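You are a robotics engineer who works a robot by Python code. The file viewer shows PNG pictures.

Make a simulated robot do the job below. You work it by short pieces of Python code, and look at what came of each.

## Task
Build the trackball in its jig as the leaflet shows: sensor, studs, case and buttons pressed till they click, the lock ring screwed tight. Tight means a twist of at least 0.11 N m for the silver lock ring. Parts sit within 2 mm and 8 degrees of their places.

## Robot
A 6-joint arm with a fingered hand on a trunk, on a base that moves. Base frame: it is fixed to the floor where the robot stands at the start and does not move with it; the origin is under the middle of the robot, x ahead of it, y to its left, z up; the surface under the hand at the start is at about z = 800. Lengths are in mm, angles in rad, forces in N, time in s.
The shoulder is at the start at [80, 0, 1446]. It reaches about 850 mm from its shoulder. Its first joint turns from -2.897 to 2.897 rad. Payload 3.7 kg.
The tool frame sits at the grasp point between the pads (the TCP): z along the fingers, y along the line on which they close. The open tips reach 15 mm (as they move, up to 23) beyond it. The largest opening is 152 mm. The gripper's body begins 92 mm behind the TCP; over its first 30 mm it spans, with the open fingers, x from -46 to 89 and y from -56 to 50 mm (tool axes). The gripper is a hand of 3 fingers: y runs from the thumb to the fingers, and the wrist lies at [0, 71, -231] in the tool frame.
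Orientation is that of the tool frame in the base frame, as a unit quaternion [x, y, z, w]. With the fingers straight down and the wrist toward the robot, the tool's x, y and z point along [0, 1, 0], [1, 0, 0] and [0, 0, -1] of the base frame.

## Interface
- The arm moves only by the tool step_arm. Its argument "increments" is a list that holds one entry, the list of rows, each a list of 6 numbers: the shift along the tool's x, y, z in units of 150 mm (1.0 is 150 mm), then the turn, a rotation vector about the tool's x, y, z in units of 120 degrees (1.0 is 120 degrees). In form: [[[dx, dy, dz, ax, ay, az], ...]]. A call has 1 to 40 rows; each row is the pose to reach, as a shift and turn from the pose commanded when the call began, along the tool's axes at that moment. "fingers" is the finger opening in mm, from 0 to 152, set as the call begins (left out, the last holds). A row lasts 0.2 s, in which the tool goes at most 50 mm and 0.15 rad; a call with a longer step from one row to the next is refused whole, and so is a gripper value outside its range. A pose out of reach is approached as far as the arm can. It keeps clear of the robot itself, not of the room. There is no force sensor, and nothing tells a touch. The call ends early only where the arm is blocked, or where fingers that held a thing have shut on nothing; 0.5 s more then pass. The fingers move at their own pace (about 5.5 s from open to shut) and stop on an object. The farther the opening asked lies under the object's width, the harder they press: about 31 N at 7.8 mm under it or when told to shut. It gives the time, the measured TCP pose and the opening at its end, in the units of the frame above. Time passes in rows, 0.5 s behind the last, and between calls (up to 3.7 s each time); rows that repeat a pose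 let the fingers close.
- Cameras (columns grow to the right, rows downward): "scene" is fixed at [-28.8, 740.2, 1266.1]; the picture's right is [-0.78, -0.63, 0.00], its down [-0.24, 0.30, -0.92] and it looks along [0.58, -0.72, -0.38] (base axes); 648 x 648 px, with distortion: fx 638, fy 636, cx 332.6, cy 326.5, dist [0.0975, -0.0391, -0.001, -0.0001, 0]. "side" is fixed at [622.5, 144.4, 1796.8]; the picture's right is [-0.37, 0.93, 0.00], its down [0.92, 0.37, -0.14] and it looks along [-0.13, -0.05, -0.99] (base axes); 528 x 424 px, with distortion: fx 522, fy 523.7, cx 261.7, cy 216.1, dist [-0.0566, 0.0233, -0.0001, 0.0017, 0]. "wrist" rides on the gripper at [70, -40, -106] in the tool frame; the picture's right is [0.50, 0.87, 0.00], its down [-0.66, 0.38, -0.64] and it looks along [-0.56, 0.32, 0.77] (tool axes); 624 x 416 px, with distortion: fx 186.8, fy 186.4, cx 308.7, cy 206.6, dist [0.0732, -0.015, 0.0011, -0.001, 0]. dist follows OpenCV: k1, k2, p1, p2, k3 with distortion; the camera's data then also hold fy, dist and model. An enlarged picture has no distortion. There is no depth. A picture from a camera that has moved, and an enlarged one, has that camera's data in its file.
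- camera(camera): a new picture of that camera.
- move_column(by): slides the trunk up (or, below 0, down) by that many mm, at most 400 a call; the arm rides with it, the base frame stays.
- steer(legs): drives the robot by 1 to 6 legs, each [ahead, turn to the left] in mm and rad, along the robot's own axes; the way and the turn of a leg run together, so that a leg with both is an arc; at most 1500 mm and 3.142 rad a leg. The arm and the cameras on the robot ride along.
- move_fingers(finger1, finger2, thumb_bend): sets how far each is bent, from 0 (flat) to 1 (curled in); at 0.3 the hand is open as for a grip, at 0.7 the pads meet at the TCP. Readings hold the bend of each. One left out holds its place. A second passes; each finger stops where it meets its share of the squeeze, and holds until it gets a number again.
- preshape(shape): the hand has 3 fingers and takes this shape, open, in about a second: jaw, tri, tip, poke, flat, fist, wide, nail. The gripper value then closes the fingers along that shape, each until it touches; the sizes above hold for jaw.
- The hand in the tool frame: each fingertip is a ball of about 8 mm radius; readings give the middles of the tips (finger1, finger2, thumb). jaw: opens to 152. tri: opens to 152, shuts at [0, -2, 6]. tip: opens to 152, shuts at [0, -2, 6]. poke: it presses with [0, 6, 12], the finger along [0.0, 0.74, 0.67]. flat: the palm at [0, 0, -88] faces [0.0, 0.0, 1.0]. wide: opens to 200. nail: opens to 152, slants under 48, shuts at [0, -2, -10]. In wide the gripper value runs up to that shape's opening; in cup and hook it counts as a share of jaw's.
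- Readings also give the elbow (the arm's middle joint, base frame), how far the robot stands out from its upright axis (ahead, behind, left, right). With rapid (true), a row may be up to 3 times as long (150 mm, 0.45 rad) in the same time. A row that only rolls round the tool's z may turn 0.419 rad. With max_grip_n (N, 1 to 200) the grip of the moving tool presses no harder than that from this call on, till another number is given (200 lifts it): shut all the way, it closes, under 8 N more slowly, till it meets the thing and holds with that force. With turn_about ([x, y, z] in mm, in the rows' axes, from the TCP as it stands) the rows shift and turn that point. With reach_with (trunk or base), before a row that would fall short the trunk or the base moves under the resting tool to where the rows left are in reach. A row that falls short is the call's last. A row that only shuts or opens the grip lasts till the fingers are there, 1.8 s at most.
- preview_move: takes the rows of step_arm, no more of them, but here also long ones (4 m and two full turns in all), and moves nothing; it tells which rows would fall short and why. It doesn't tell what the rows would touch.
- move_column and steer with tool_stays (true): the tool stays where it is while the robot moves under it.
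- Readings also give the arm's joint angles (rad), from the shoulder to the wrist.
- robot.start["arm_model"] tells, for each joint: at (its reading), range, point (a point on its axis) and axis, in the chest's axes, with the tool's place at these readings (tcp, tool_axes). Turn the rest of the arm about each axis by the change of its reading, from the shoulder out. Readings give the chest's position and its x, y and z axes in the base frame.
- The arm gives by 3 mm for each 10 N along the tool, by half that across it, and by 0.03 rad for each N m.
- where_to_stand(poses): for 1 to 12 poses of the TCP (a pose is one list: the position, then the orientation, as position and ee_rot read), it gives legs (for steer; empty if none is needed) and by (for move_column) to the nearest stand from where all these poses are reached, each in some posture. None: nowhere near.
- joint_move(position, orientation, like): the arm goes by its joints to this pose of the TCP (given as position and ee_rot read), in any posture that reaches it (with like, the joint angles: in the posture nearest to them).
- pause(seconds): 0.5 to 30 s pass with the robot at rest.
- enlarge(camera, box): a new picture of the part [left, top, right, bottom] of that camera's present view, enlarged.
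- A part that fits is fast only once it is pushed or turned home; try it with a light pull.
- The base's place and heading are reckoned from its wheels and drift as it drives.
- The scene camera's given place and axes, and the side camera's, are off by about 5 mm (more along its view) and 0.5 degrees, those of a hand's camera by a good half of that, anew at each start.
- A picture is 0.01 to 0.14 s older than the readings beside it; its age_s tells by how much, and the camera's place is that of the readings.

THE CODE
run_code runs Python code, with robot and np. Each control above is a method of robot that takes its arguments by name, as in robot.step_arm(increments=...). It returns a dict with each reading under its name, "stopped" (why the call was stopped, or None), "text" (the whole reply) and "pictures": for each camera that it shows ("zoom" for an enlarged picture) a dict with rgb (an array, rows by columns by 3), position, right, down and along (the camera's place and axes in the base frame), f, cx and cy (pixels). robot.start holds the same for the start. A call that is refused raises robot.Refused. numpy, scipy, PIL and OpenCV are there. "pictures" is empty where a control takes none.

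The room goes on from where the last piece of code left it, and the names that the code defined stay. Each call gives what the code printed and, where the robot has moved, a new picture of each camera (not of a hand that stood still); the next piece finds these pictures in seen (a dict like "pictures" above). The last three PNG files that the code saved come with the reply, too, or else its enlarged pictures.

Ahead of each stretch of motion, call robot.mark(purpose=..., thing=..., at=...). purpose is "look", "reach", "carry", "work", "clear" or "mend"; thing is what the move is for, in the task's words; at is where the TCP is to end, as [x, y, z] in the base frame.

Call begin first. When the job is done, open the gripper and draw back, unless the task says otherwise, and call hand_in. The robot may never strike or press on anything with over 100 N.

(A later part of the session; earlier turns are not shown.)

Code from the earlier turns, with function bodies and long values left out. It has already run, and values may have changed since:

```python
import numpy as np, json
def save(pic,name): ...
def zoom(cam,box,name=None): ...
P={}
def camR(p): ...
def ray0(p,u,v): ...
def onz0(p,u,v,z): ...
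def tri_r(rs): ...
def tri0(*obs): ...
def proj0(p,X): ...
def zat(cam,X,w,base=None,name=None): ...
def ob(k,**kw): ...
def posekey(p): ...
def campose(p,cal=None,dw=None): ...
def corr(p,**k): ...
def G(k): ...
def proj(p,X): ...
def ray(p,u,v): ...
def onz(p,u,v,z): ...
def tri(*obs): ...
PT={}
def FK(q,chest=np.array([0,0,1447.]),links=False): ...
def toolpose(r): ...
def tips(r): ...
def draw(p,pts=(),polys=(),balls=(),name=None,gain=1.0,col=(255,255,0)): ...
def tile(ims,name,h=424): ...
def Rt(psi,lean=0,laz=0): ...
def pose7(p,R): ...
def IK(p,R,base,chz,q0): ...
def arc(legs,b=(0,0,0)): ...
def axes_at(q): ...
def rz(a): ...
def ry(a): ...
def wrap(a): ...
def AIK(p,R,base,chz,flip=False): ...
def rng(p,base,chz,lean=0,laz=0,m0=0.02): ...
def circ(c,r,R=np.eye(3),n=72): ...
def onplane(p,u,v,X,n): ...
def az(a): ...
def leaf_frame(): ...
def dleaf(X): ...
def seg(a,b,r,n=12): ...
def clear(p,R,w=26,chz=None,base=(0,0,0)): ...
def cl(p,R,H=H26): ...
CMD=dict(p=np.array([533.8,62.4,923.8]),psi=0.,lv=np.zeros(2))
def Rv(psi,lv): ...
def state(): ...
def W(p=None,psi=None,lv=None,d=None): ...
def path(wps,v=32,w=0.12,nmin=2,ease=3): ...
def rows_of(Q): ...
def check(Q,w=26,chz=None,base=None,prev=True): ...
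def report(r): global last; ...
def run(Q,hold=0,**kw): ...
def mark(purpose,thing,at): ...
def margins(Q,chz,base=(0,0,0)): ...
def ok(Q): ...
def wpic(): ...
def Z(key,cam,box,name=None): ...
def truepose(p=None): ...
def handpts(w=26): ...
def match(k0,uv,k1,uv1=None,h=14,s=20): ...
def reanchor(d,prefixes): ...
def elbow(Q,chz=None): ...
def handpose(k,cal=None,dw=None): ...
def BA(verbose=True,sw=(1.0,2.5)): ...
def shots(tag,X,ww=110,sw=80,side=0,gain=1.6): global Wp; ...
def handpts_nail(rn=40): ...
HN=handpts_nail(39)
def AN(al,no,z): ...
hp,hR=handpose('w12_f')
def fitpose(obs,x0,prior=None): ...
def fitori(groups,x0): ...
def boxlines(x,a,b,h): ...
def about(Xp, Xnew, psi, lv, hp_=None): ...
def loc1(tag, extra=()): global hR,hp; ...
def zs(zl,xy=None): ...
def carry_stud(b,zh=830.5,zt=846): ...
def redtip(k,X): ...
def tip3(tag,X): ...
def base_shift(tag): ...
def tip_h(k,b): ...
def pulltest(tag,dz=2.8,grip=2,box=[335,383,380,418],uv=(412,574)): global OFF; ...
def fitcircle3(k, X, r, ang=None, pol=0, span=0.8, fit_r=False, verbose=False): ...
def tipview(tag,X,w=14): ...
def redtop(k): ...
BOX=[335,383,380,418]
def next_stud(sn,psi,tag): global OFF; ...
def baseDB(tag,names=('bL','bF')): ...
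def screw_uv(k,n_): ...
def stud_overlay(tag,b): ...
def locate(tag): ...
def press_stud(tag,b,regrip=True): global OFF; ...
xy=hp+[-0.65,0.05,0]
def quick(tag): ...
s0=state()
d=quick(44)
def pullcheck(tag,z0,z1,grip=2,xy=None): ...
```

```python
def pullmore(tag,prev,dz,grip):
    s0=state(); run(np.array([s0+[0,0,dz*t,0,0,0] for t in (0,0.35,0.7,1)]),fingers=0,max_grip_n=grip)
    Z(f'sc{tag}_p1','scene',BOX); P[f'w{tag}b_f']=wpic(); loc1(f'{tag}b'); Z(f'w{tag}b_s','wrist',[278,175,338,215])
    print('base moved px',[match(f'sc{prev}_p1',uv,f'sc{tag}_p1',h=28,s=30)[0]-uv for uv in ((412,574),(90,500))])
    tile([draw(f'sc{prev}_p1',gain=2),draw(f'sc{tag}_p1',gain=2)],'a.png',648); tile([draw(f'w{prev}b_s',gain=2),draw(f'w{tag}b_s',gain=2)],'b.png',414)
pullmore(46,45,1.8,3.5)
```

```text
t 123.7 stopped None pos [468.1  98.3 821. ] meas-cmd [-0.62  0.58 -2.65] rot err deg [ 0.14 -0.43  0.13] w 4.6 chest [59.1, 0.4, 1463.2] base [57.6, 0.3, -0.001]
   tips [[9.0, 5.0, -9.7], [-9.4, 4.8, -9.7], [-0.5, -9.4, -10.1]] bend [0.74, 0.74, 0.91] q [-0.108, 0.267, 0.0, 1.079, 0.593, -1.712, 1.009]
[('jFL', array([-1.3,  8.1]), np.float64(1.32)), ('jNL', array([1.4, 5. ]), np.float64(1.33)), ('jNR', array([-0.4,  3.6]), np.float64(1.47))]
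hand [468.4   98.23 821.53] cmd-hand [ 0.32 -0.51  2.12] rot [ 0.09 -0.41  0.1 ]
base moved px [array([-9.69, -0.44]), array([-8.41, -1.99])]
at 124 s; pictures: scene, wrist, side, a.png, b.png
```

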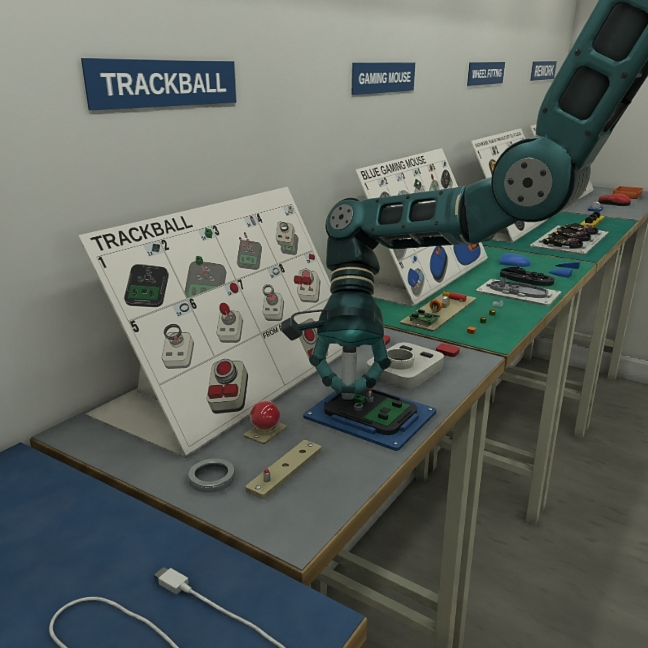

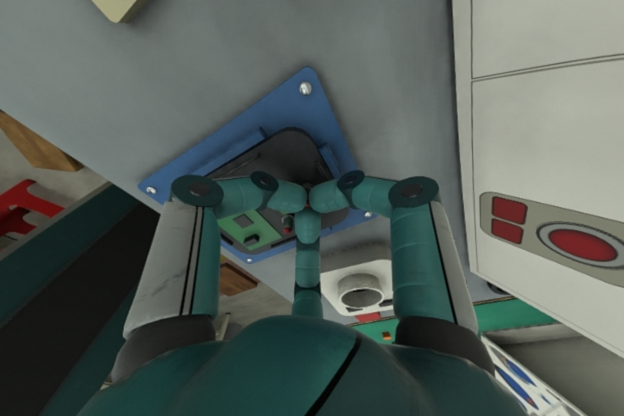

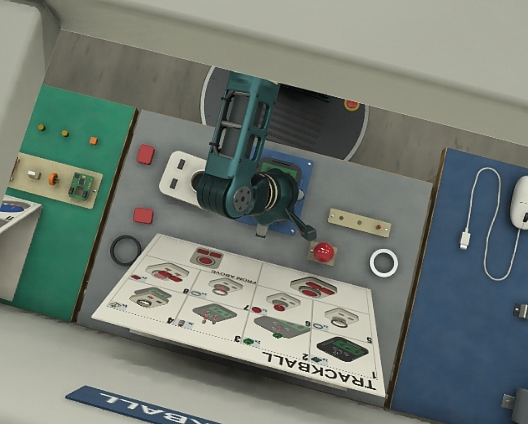

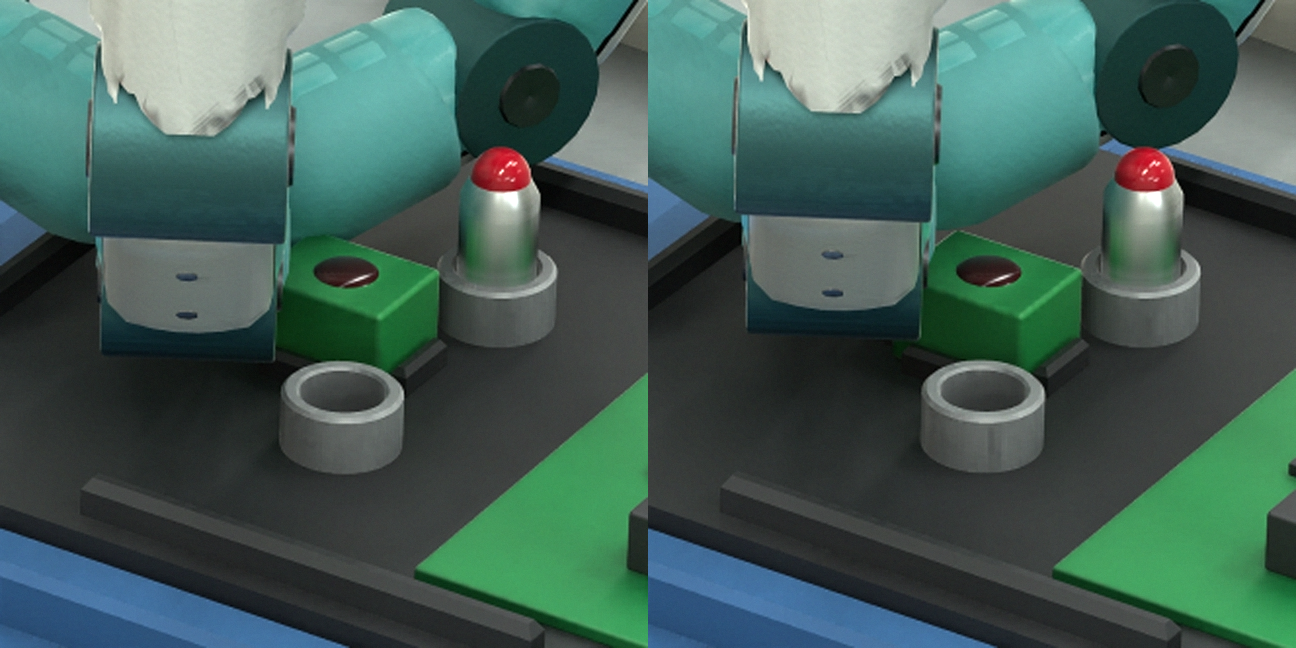

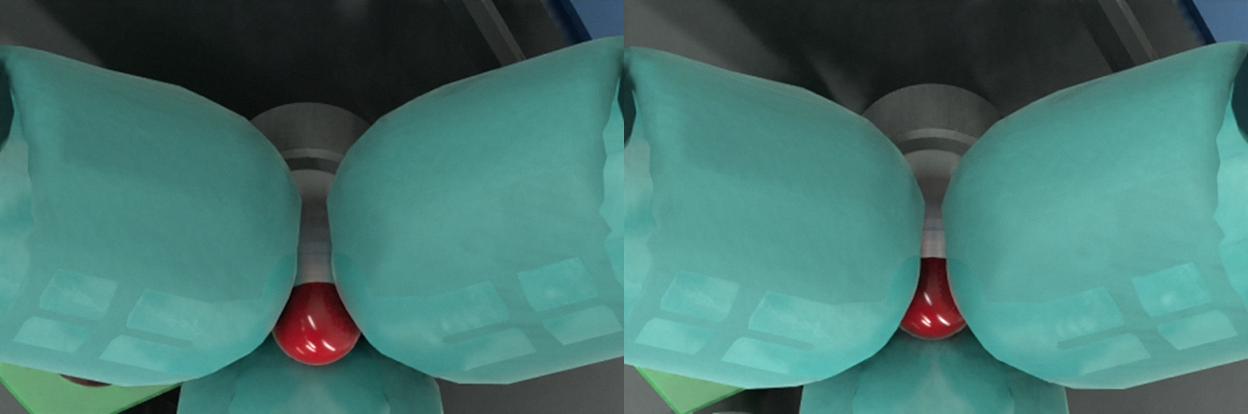

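```python
r=run(zs([820,818.3,816.8,816.3],[468.3,98.1]),fingers=0,max_grip_n=6); Z('sc47_p1','scene',BOX); P['w47b_f']=wpic(); loc1('47b'); Z('w47b_s','wrist',[278,175,338,215])
pullmore(48,47,3.6,6)
```

```text
t 124.7 stopped None pos [469.2  98.1 819.6] meas-cmd [-0.02  0.38  1.35] rot err deg [ 0.04 -0.47  0.28] w 4.9 chest [58.5, -0.7, 1463.1] base [57.6, 0.3, -0.001]
   tips [[9.1, 4.1, -11.1], [-8.0, 4.4, -10.5], [-0.5, -9.8, -11.3]] bend [0.75, 0.75, 0.92] q [-0.108, 0.272, 0.0, 1.061, 0.593, -1.703, 1.002]
[('jFL', array([19. , -6.5]), np.float64(1.34)), ('jNL', array([15.8, -4.1]), np.float64(1.34)), ('jNR', array([10.4, -2.6]), np.float64(1.47))]
Traceback (most recent call last):
  File "code95", line 2, in <module>
    r=run(zs([820,818.3,816.8,816.3],[468.3,98.1]),fingers=0,max_grip_n=6); Z('sc47_p1','scene',BOX); P['w47b_f']=wpic(); loc1('47b'); Z('w47b_s','wrist',[278,175,338,215])
                                                                                                                          ~~~~^^^^^^^
  File "code54", line 11, in loc1
    DW[key]=least_squares(f,np.zeros(6),loss='soft_l1',f_scale=2).x
            ~~~~~~~~~~~~~^^^^^^^^^^^^^^^^^^^^^^^^^^^^^^^^^^^^^^^^
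  File "code54", line 10, in f
    return np.r_[np.concatenate([np.cross((PT[o[1]]-oo)@R,d)/(0.12*o[4]) for o,d in zip(obs,D)]),x/np.array([1,1,1,2.5,2.5,2.5]),(handpose(f'w{tag}_f',dw={key:x})[0]-last['position']-[1,0,0.5])/1.2]
                 ~~~~~~~~~~~~~~^^^^^^^^^^^^^^^^^^^^^^^^^^^^^^^^^^^^^^^^^^^^^^^^^^^^^^^^^^^^^^^^^
ValueError: need at least one array to concatenate
at 125 s; pictures: scene, wrist, side, 492_zoom.png, 493_zoom.png, 494_zoom.png
```

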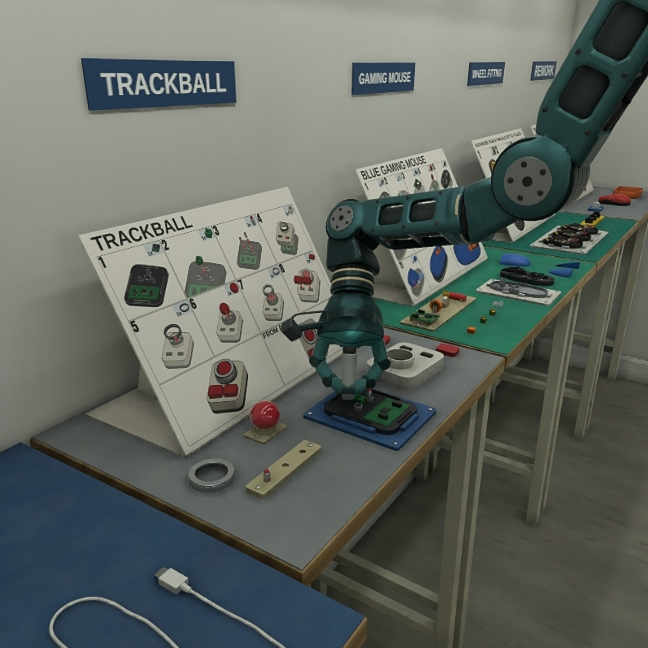

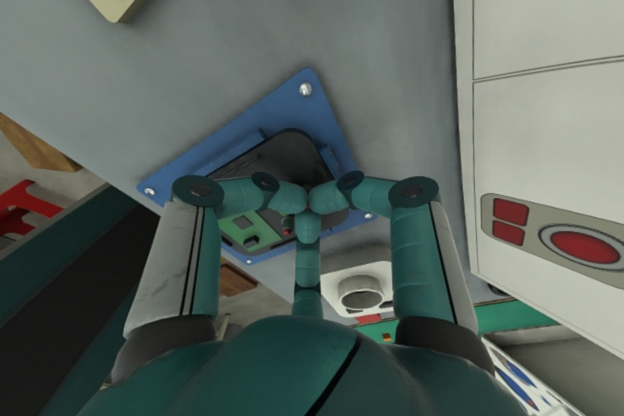

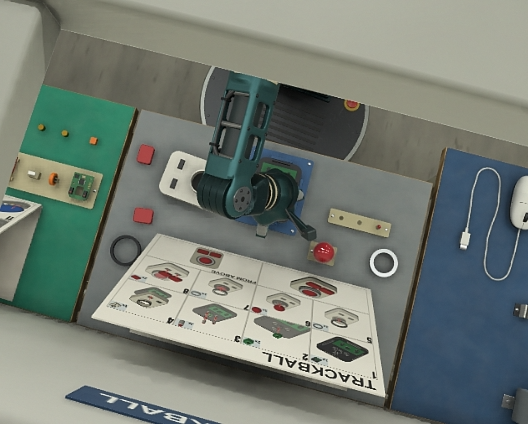

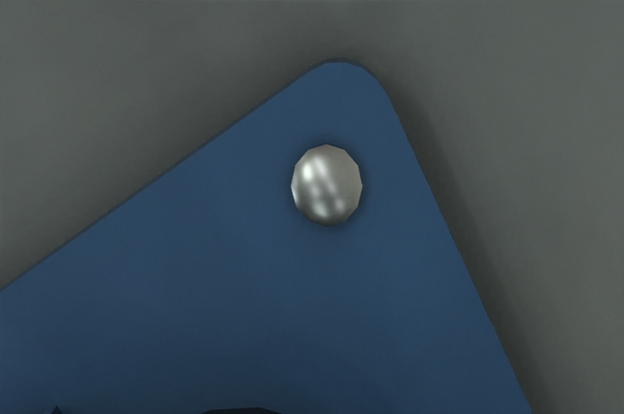

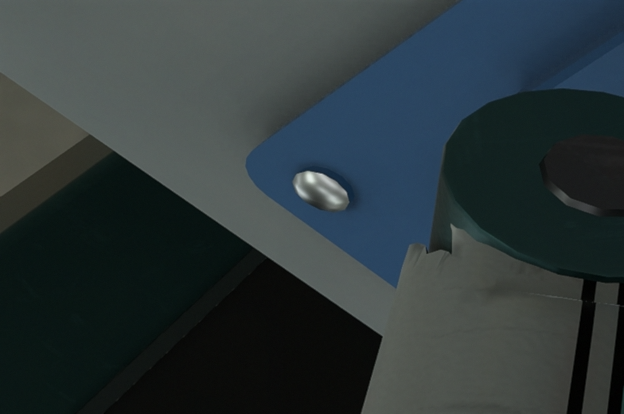

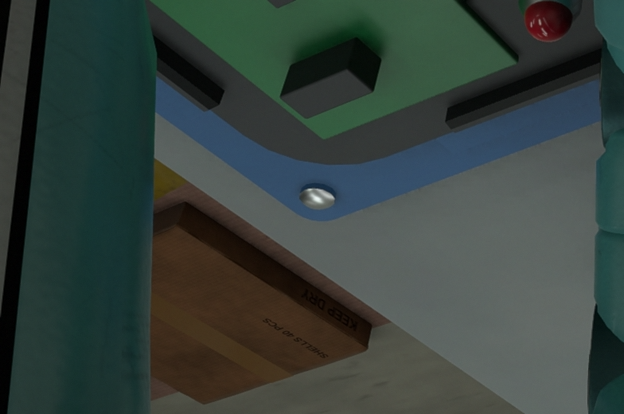

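```python
_wpic=wpic
def wpic():
    a=_wpic()
    for i in range(8):
        b=_wpic()
        if posekey(a)==posekey(b) and i>=1: break
        a=b
    return b
r=run(zs([816.8]),fingers=13,max_grip_n=20); r=run(zs([816.8]),fingers=0,max_grip_n=6)
P['w47b_f']=wpic(); Z('sc47_p1','scene',BOX); loc1('47b'); Z('w47b_s','wrist',[278,175,338,215])
pullmore(48,47,3.2,6)
```

```text
t 126.3 stopped None pos [467.4  97.8 817.8] meas-cmd [-1.82  0.08 -0.95] rot err deg [ 0.14 -0.44  0.02] w 13.8 chest [59.3, 0.2, 1463.7] base [57.6, 0.3, -0.001]
   tips [[12.5, 6.8, -10.0], [-12.0, 7.4, -10.9], [0.9, -13.6, -10.5]] bend [0.73, 0.73, 0.59] q [-0.108, 0.274, 0.0, 1.049, 0.592, -1.695, 0.997]
t 127.4 stopped None pos [468.   97.4 817.1] meas-cmd [-1.22 -0.32 -1.65] rot err deg [ 0.11 -0.33  0.13] w 5.5 chest [59.5, 0.4, 1463.7] base [57.6, 0.3, -0.001]
   tips [[7.3, 3.4, -10.4], [-11.0, 6.0, -10.7], [-0.3, -10.5, -10.1]] bend [0.75, 0.74, 0.91] q [-0.11, 0.274, 0.0, 1.051, 0.592, -1.696, 0.998]
[('jFL', array([ 7.4, -1.1]), np.float64(1.34)), ('jNL', array([ 4.4, -0.1]), np.float64(1.34)), ('jNR', array([2.9, 1.2]), np.float64(1.47))]
hand [468.18  98.74 817.61] cmd-hand [ 1.04 -1.01  1.14] rot [ 0.14 -0.4   0.08]
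t 128.7 stopped None pos [467.7  97.5 820.1] meas-cmd [-1.52 -0.22 -1.85] rot err deg [ 0.11 -0.33  0.13] w 4.6 chest [59.4, 0.2, 1463.7] base [57.6, 0.3, -0.001]
   tips [[7.4, 4.5, -10.8], [-11.0, 6.0, -10.7], [-0.3, -10.5, -10.1]] bend [0.75, 0.74, 0.61] q [-0.11, 0.271, 0.0, 1.066, 0.593, -1.705, 1.004]
[('jFL', array([14.2, 12.1]), np.float64(1.3)), ('jNL', array([18.7,  4.8]), np.float64(1.31)), ('jNR', array([9.3, 1.9]), np.float64(1.46))]
hand [468.42  98.45 819.76] cmd-hand [ 0.8  -0.72  2.19] rot [ 0.1  -0.41  0.11]
base moved px [array([ 1.51, -0.38]), array([ 1.63, -0.21])]
at 129 s; pictures: scene, wrist, side, a.png, b.png
```

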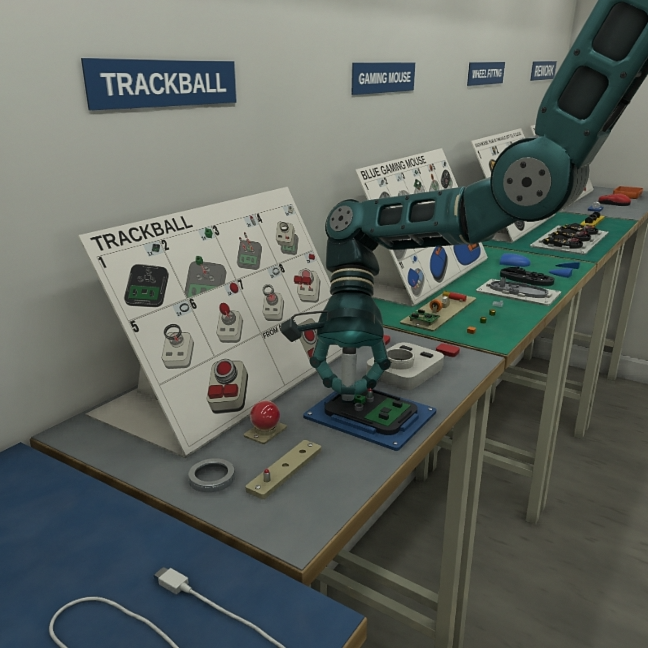

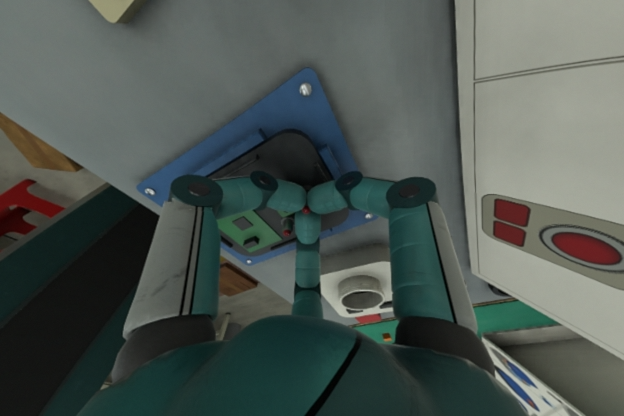

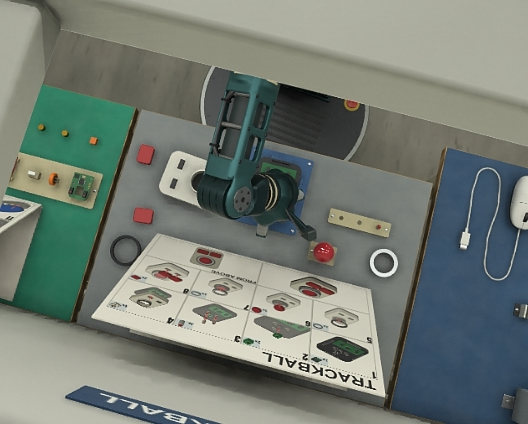

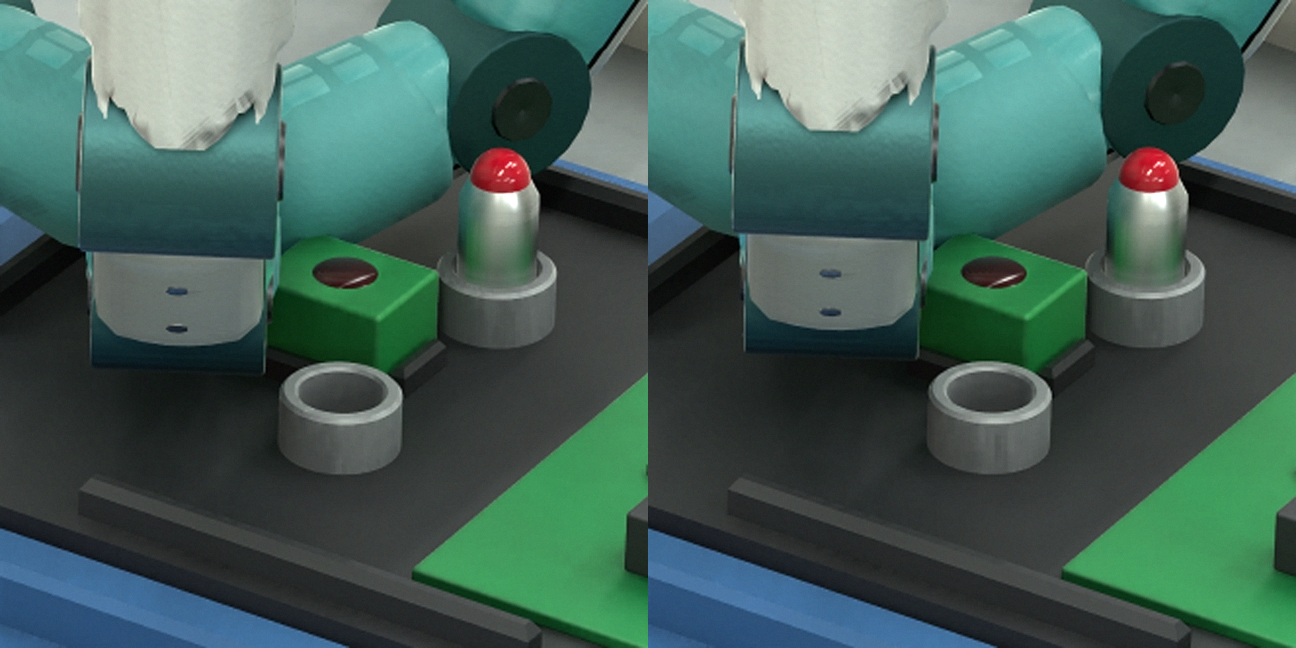

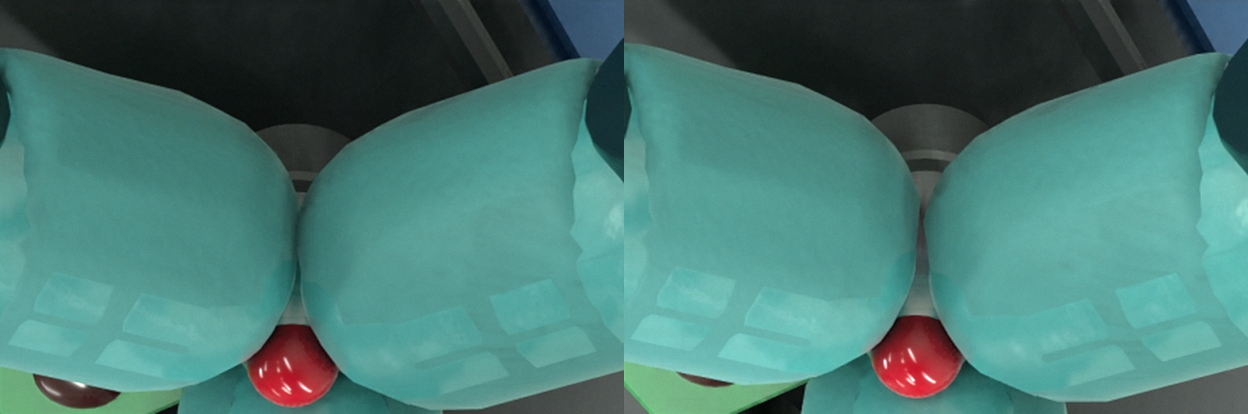

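```python
mark('mend','stud',np.r_[hp[:2],819]); OFF=np.array([0.9,-0.65,2.0])
r=run(zs([819.5],[467.9,98.3]),fingers=13,max_grip_n=20)
shots(49,PT['bF']+[0,0,9],gain=2.2,sw=36,ww=60); loc1(49)
DBs,sc=base_shift(49); print(DBs,PT['bF']+DBs,tip_h('w49_s',PT['bF']+DBs))
```

```text
t 129.8 stopped None pos [467.9  97.5 820.3] meas-cmd [-0.9  -0.15 -1.2 ] rot err deg [ 0.14 -0.43  0.13] w 10.7 chest [59.4, 0.2, 1463.7] base [57.6, 0.3, -0.001]
   tips [[12.7, 7.2, -10.0], [-12.5, 6.8, -8.4], [0.6, -14.2, -9.8]] bend [0.73, 0.72, 0.59] q [-0.11, 0.271, 0.0, 1.066, 0.593, -1.705, 1.004]
cam-pose minus cmd [ 0.6  -0.61 -2.09]
[('jFL', array([13.9, 12.4]), np.float64(1.3)), ('jNL', array([19.1,  4.6]), np.float64(1.31)), ('jNR', array([9.4, 1.7]), np.float64(1.47))]
hand [468.63  98.48 819.89] cmd-hand [ 0.17 -0.83  1.61] rot [ 0.11 -0.44  0.12]
[-0.29 -0.31  0.  ] [467.68  97.88 820.18] [467.84  97.81 832.58]
at 130 s; pictures: scene, wrist, side, a.png, b.png
```

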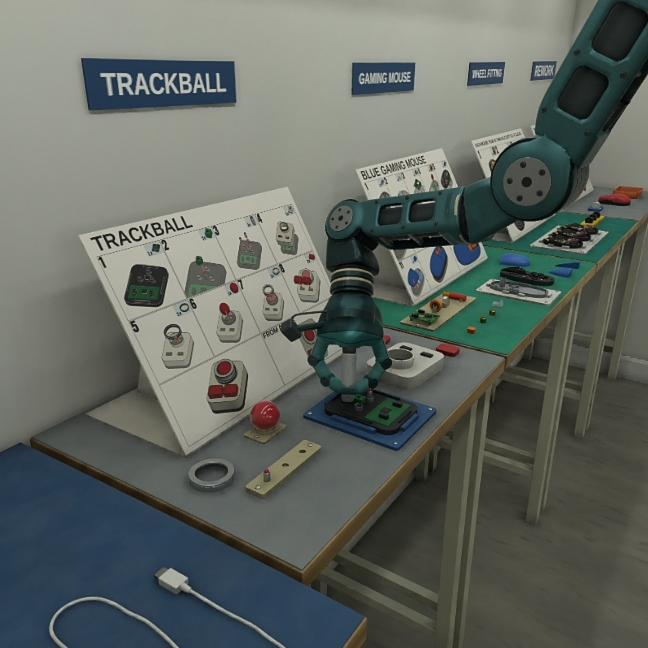

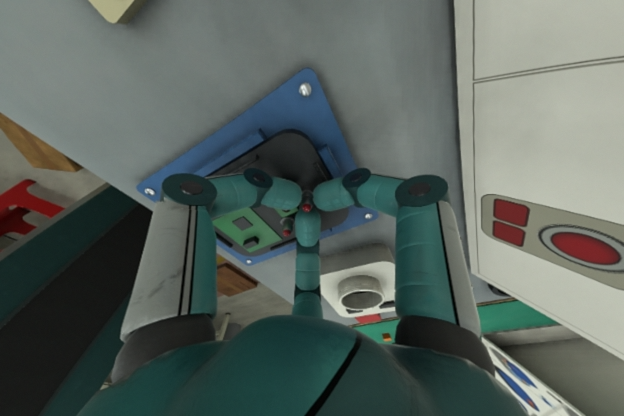

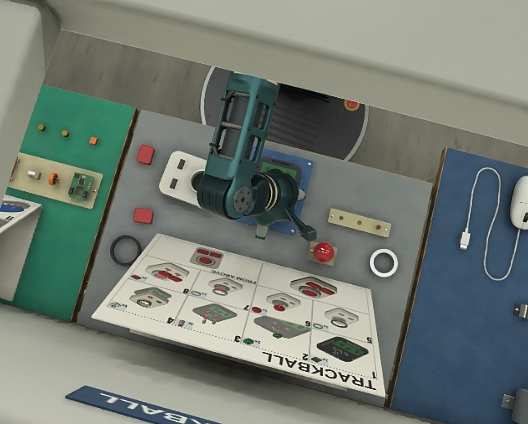

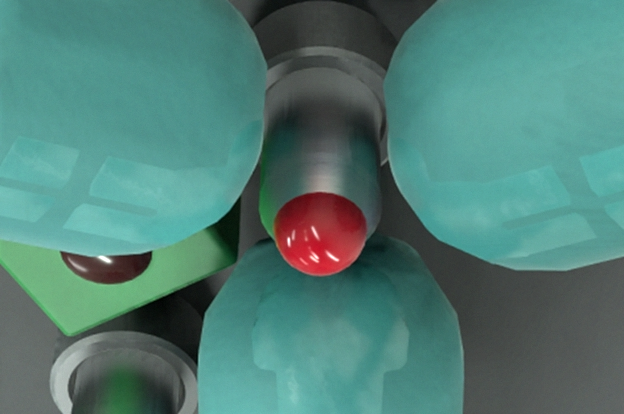

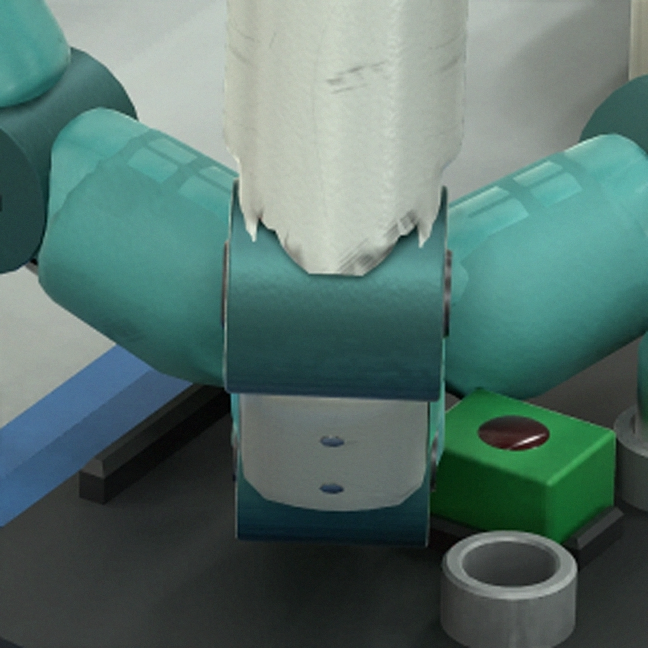

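```python
xy=np.array([467.75,98.15])
def press_rows(zl,xy,zc,k=(-0.2,-0.08)):
    Q=zs(zl,xy); Q[:,:2]+=np.outer(np.clip(zc-np.array(zl),0,None),k); return Q
r=run(press_rows([820.2,820.2,820.2,819.6,818.4,817,815.6,814.4,813.5],xy,819.5),fingers=0,max_grip_n=25)
d=quick(50); print(tip_h('w50_s',PT['bF']+d),PT['bF']+d)
```

```text
t 132.4 stopped None pos [468.2  96.5 817.3] meas-cmd [ 0.75 -0.52  1.8 ] rot err deg [ 0.11 -0.33  0.24] w 3.3 chest [59.0, 0.1, 1464.2] base [57.6, 0.3, -0.001]
   tips [[8.3, 4.7, -11.2], [-8.0, 5.8, -10.4], [-0.3, -8.2, -9.7]] bend [0.75, 0.75, 0.91] q [-0.106, 0.276, 0.0, 1.049, 0.593, -1.696, 0.995]
[('jFL', array([ 8.7, -3.8]), np.float64(1.34)), ('jNL', array([ 6. , -2.3]), np.float64(1.34)), ('jNR', array([ 3.8, -0.5]), np.float64(1.48))]
hand [468.23  98.05 818.07] cmd-hand [-0.78 -1.03 -2.57] rot [ 0.21 -0.46  0.15]
base [-0.42 -0.32  0.  ]
[468.43  97.5  831.62] [467.56  97.87 820.18]
at 133 s; pictures: scene, wrist, side, a.png, b.png
```

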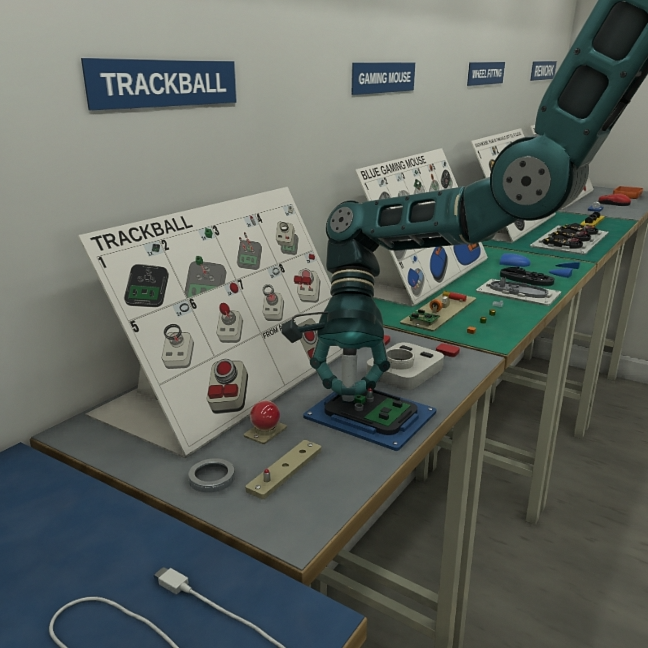

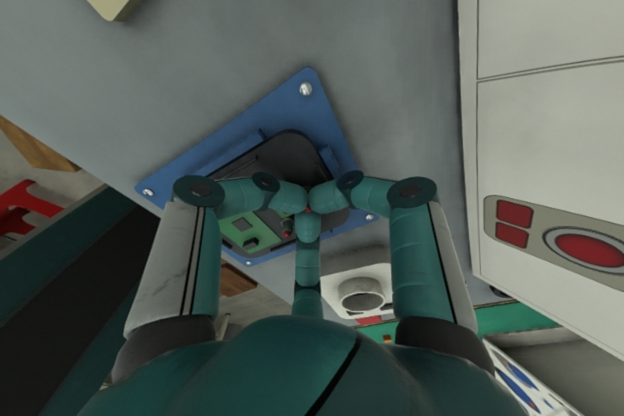

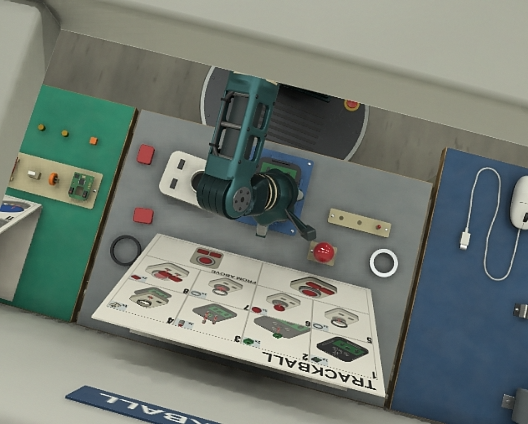

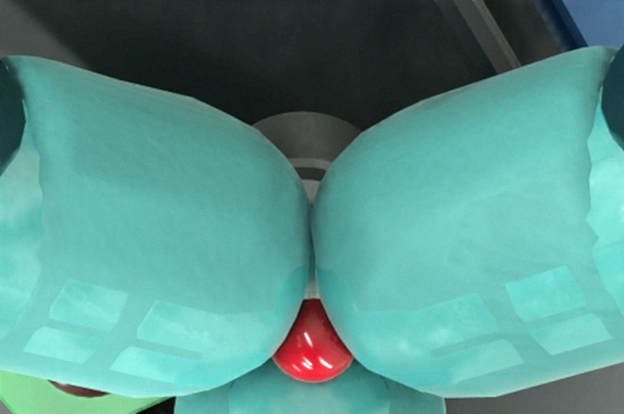

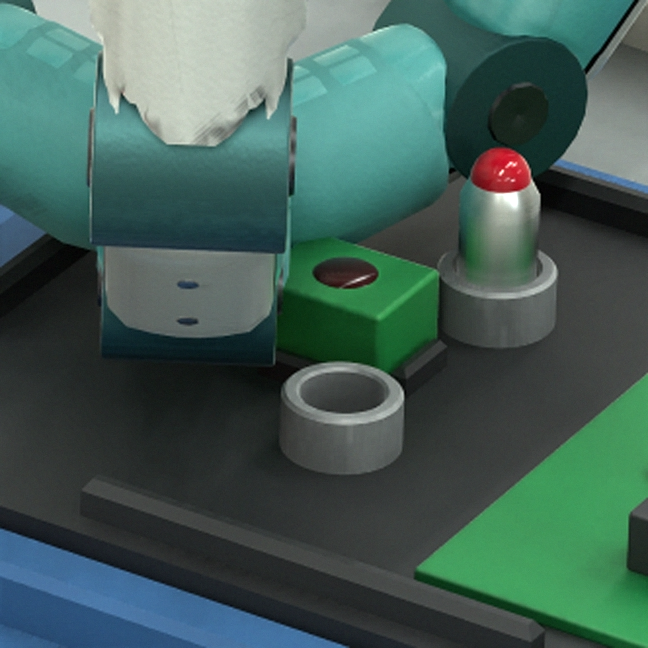

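```python
xy=np.array([467.8,98.15])
r=run(zs([817,820,821.2],xy),fingers=13,max_grip_n=20); d=quick(51); print(tip_h('w51_s',PT['bF']+d),PT['bF']+d)
```

```text
t 133.5 stopped None pos [468.7  96.8 820.8] meas-cmd [ 0.  -0.7 -2.4] rot err deg [ 0.04 -0.47  0.02] w 11.9 chest [59.3, 0.2, 1463.9] base [57.6, 0.3, -0.001]
   tips [[12.3, 6.8, -9.8], [-10.7, 7.6, -10.8], [-0.1, -14.1, -12.2]] bend [0.73, 0.73, 0.59] q [-0.108, 0.267, 0.0, 1.077, 0.593, -1.712, 1.007]
[('jFL', array([8.5, 2.4]), np.float64(1.33)), ('jNL', array([ 8.7, -0.1]), np.float64(1.33)), ('jNR', array([ 4.3, -0.3]), np.float64(1.47))]
hand [468.17  97.9  821.28] cmd-hand [ 0.53 -0.4   1.92] rot [ 0.13 -0.37  0.07]
base [-0.13 -0.3   0.  ]
[467.96  97.84 830.96] [467.85  97.89 820.18]
at 134 s; pictures: scene, wrist, side, a.png, b.png
```

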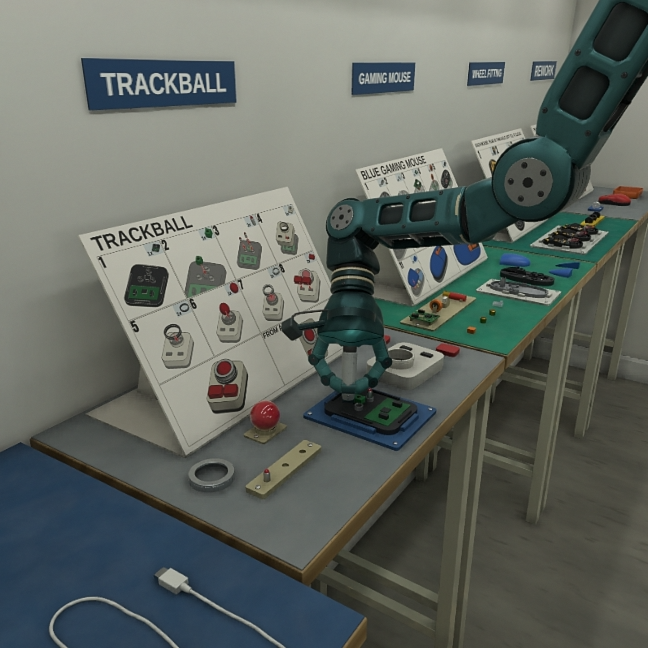

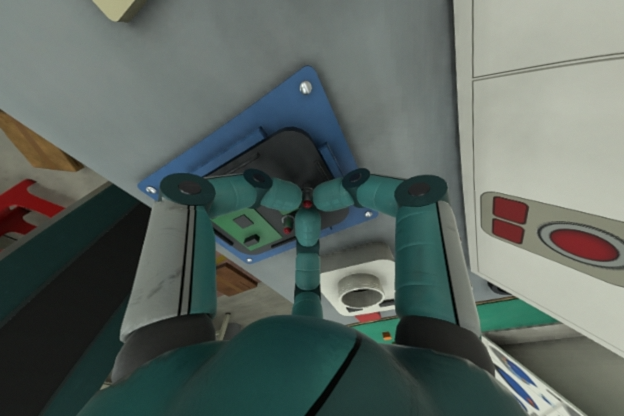

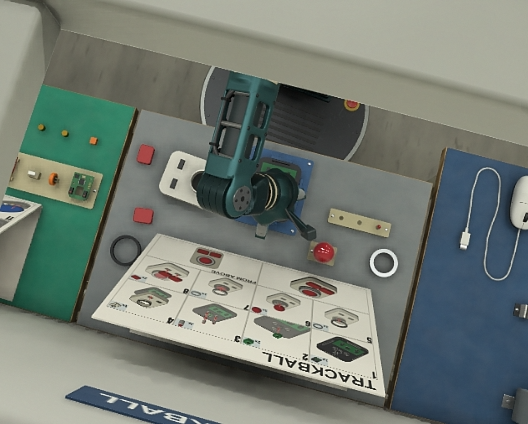

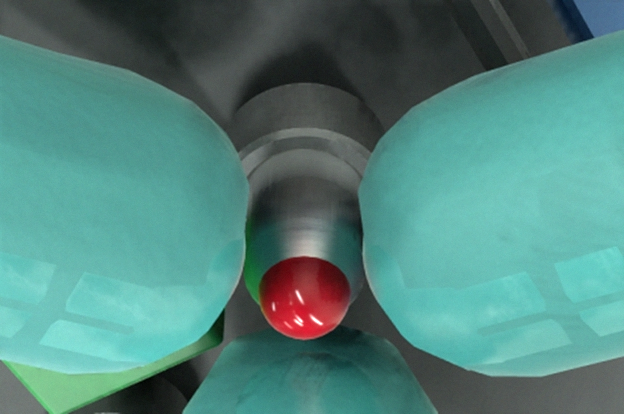

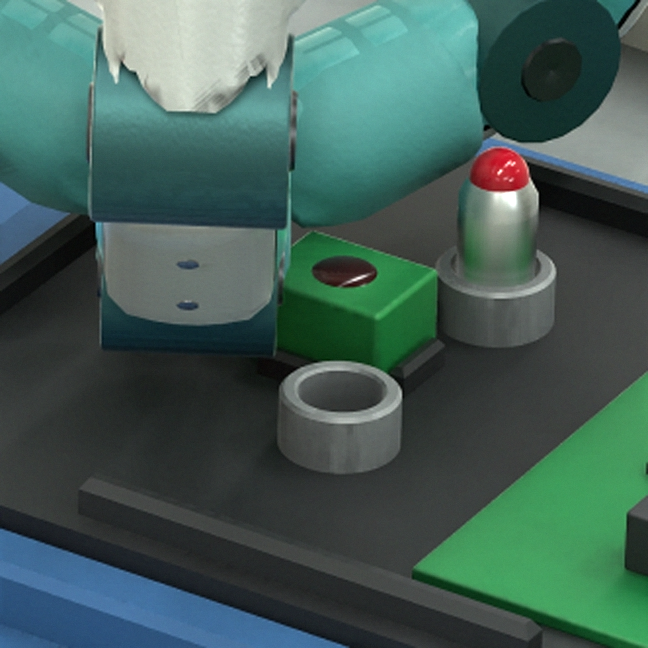

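```python
OFF=np.array([0.55,-0.5,1.7]); xy=np.array([468.25,98.1]); mark('work','stud',np.r_[xy,818])
r=run(zs([819.8,818.6,818.1],xy)); r=run(zs([818.1]),fingers=0,max_grip_n=2)
P['w52b_f']=wpic(); Z('sc52_p1','scene',BOX); loc1('52b'); Z('w52b_s','wrist',[278,175,338,215])
pullmore(53,52,2.6,2)
```

```text
t 134.5 stopped None pos [468.   96.6 817.2] meas-cmd [-0.8 -1.  -2.6] rot err deg [ 0.14 -0.44  0.28] w 12.7 chest [59.5, 0.3, 1463.9] base [57.6, 0.3, -0.001]
   tips [[12.3, 6.8, -9.8], [-11.5, 6.9, -8.9], [0.4, -13.7, -10.5]] bend [0.73, 0.73, 0.59] q [-0.106, 0.272, 0.0, 1.054, 0.592, -1.7, 0.997]
t 135.4 stopped None pos [468.1  97.1 817.7] meas-cmd [-0.7 -0.5 -2.1] rot err deg [-0.   -0.36  0.13] w 5.6 chest [59.4, 0.7, 1463.9] base [57.6, 0.3, -0.001]
   tips [[8.6, 5.1, -10.0], [-8.9, 5.0, -9.6], [0.2, -10.5, -10.4]] bend [0.74, 0.74, 0.61] q [-0.108, 0.272, 0.0, 1.056, 0.592, -1.7, 0.998]
[('jFL', array([7.9, 4. ]), np.float64(1.33)), ('jNL', array([6.1, 2.5]), np.float64(1.34)), ('jNR', array([3.1, 2.9]), np.float64(1.48))]
hand [468.83  98.16 818.4 ] cmd-hand [-0.03 -0.56  1.4 ] rot [ 0.08 -0.33  0.1 ]
t 136.7 stopped None pos [469.9  97.7 819.4] meas-cmd [ 1.1  0.1 -3. ] rot err deg [-0.   -0.36  0.02] w 5.7 chest [59.6, 0.3, 1463.9] base [57.6, 0.3, -0.001]
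   tips [[8.6, 5.1, -10.0], [-8.9, 5.0, -9.6], [0.2, -10.5, -10.4]] bend [0.74, 0.74, 0.61] q [-0.108, 0.269, 0.0, 1.07, 0.593, -1.707, 1.005]
[('jFL', array([11.5,  0.1]), np.float64(1.34)), ('jNL', array([5.2, 2.5]), np.float64(1.34)), ('jNR', array([4.2, 3.8]), np.float64(1.48))]
hand [468.42  98.15 819.95] cmd-hand [ 0.38 -0.55  2.45] rot [ 0.1  -0.28  0.08]
base moved px [array([ 1.35, -4.74]), array([ 1.71, -7.94])]
at 137 s; pictures: scene, wrist, side, a.png, b.png
```

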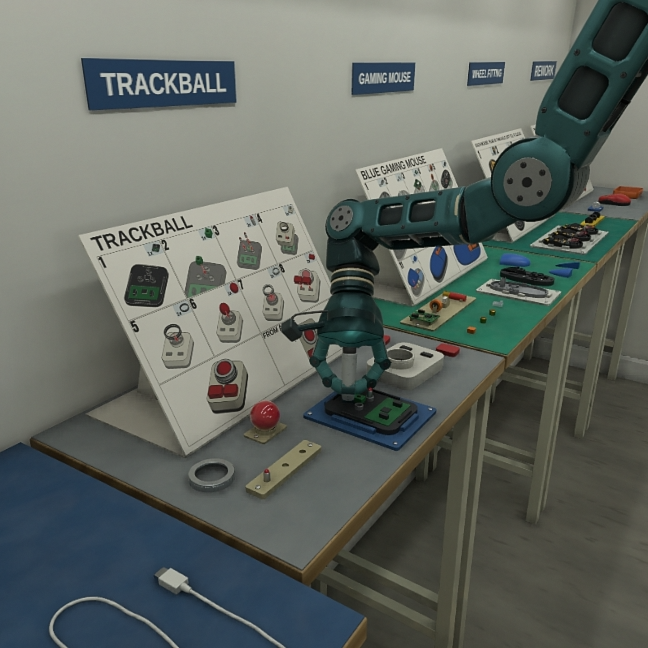

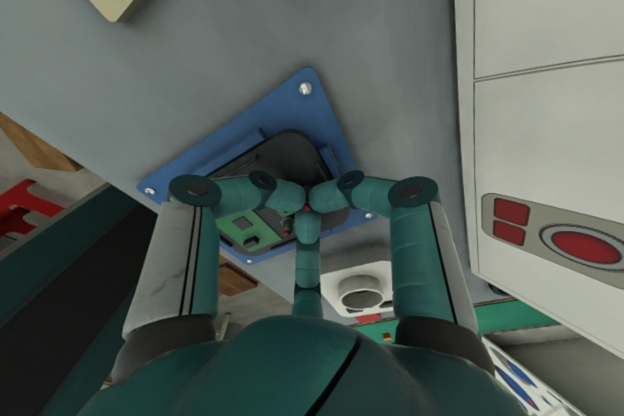

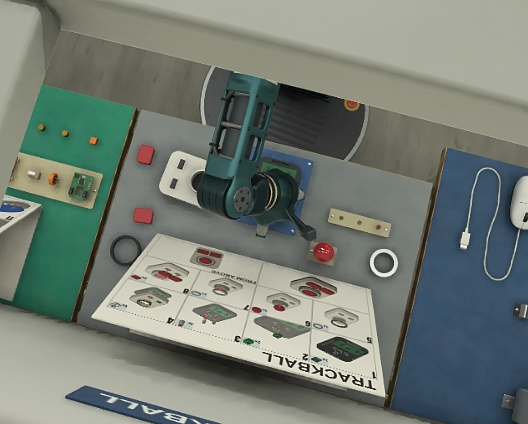

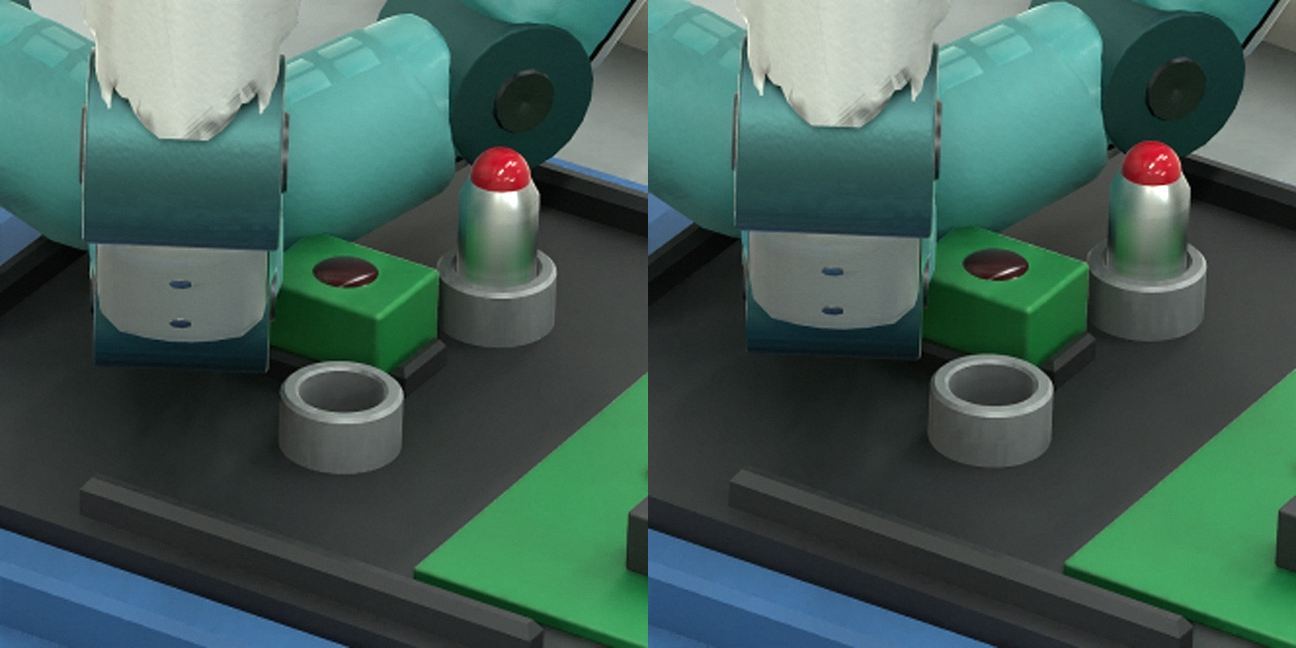

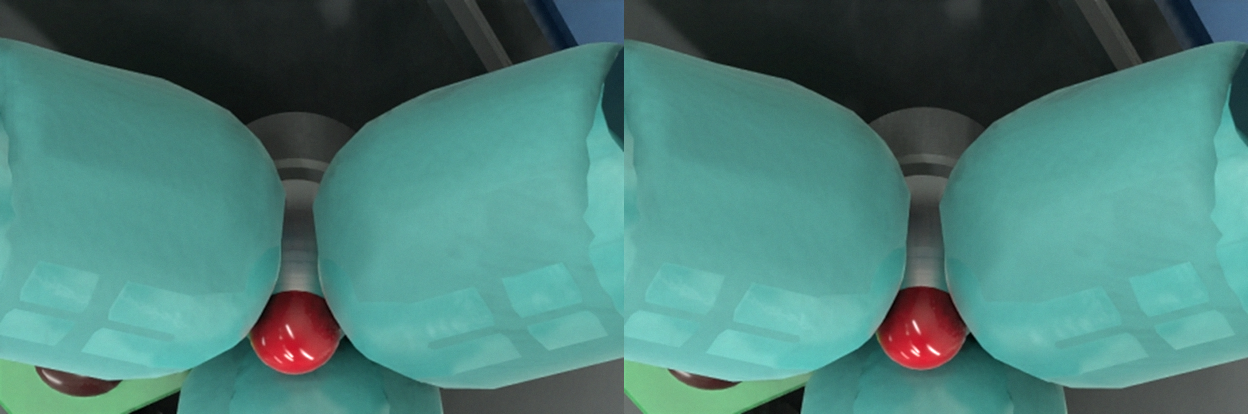

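```python
def next_stud(sn,psi,tag):
    mark('clear','stud',hp+[0,0,20]); run(zs([818.6,818.4,819.5]),fingers=16,max_grip_n=20)
    s=PT[sn]; g=np.r_[s[:2],808.5]; mark('reach','stud',g); O=np.array([0.15,-0.1,1.5]); s0=state()
    Q=path([W(d=[0,0,12]),W(d=[0,1.5,24]),W(np.r_[(s0[:2]+s[:2])/2-[6,0],854],(psi+s0[3])/2),W(g+O+[0,-1,22],psi),W(g+O,psi)],v=30,ease=9); assert ok(Q)
    print('ball clearance',min((np.linalg.norm(HN[:,:3]@Rv(q[3],q[4:]).T+q[:3]-PT['ball'],axis=1)-HN[:,3]).min() for q in Q)-20.5)
    return Q
Q=next_stud('s3',-63,54)
```

```text
t 137.7 stopped None pos [468.2  96.9 818.3] meas-cmd [-0.6 -0.7 -2.9] rot err deg [ 0.11 -0.33  0.13] w 14.5 chest [59.5, 0.3, 1463.9] base [57.6, 0.3, -0.001]
   tips [[11.3, 7.8, -9.8], [-14.4, 8.0, -9.3], [0.2, -16.2, -10.1]] bend [0.72, 0.72, 0.58] q [-0.108, 0.271, 0.0, 1.063, 0.593, -1.703, 1.002]
ball clearance 11.724120126841733
at 138 s; pictures: scene, wrist, side
```

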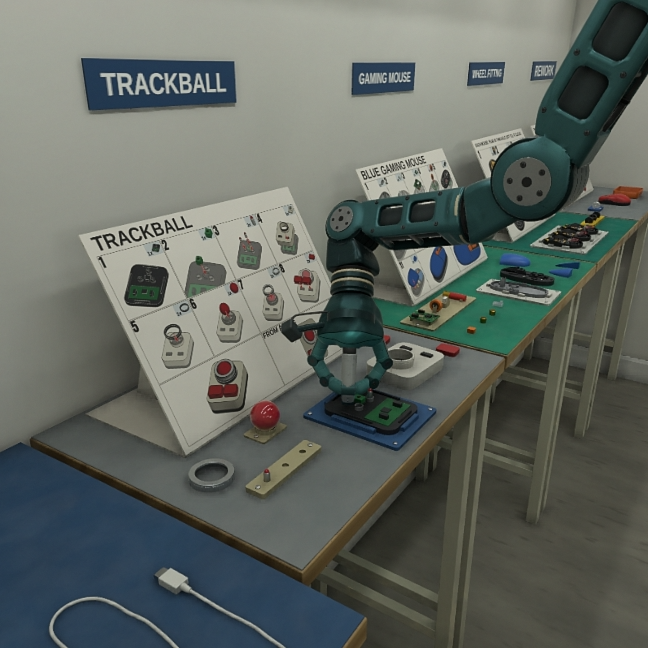

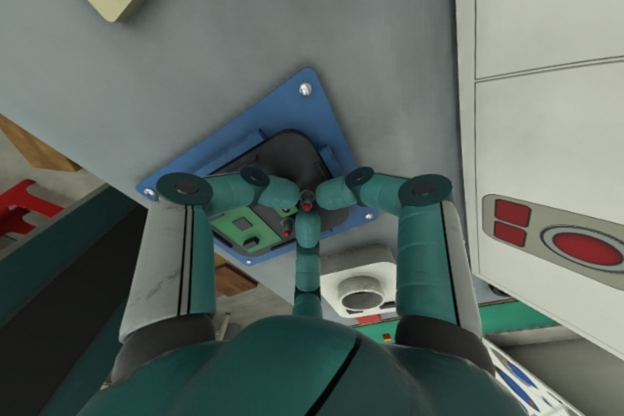

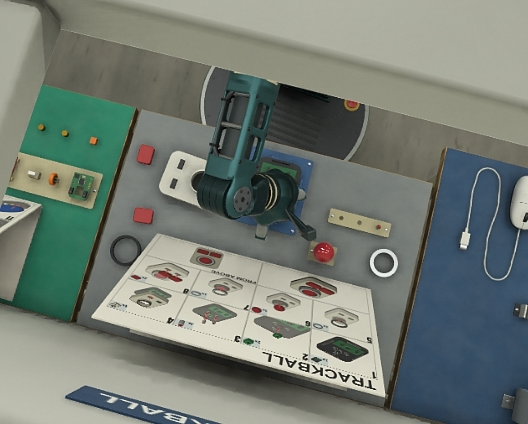

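```python
run(Q); s=PT['s3']; shots(54,s,gain=1.8,sw=50,ww=150); tag=54
Z(f'si{tag}_seat','side',[255,184,291,213]); Z(f'sc{tag}_seat','scene',BOX); tile([draw(f'sc{tag}_seat',gain=2),draw(f'si{tag}_seat',gain=1.5)],'c.png')
DB=baseDB(54,('bL',)); print(DB); draw('w54_s',[PT['r2'],PT['r1']],name='a.png',gain=1.5);
```

```text
t 141.4 stopped None pos [424.5 303.9 808.4] meas-cmd [-1.16 -0.98 -1.6 ] rot err deg [ 0.19 -0.31  0.18] w 15.3 chest [59.5, 0.5, 1463.9] base [57.6, 0.3, -0.001]
   tips [[13.8, 8.0, -10.2], [-14.4, 8.0, -9.3], [0.2, -16.2, -10.1]] bend [0.72, 0.71, 0.58] q [-0.649, 0.394, 0.0, 0.82, 0.75, -1.185, 1.461]
cam-pose minus cmd [ 0.87 -0.99 -0.75]
[-0.33 -0.41  0.  ]
at 141 s; pictures: scene, wrist, side, b.png, c.png, a.png
```

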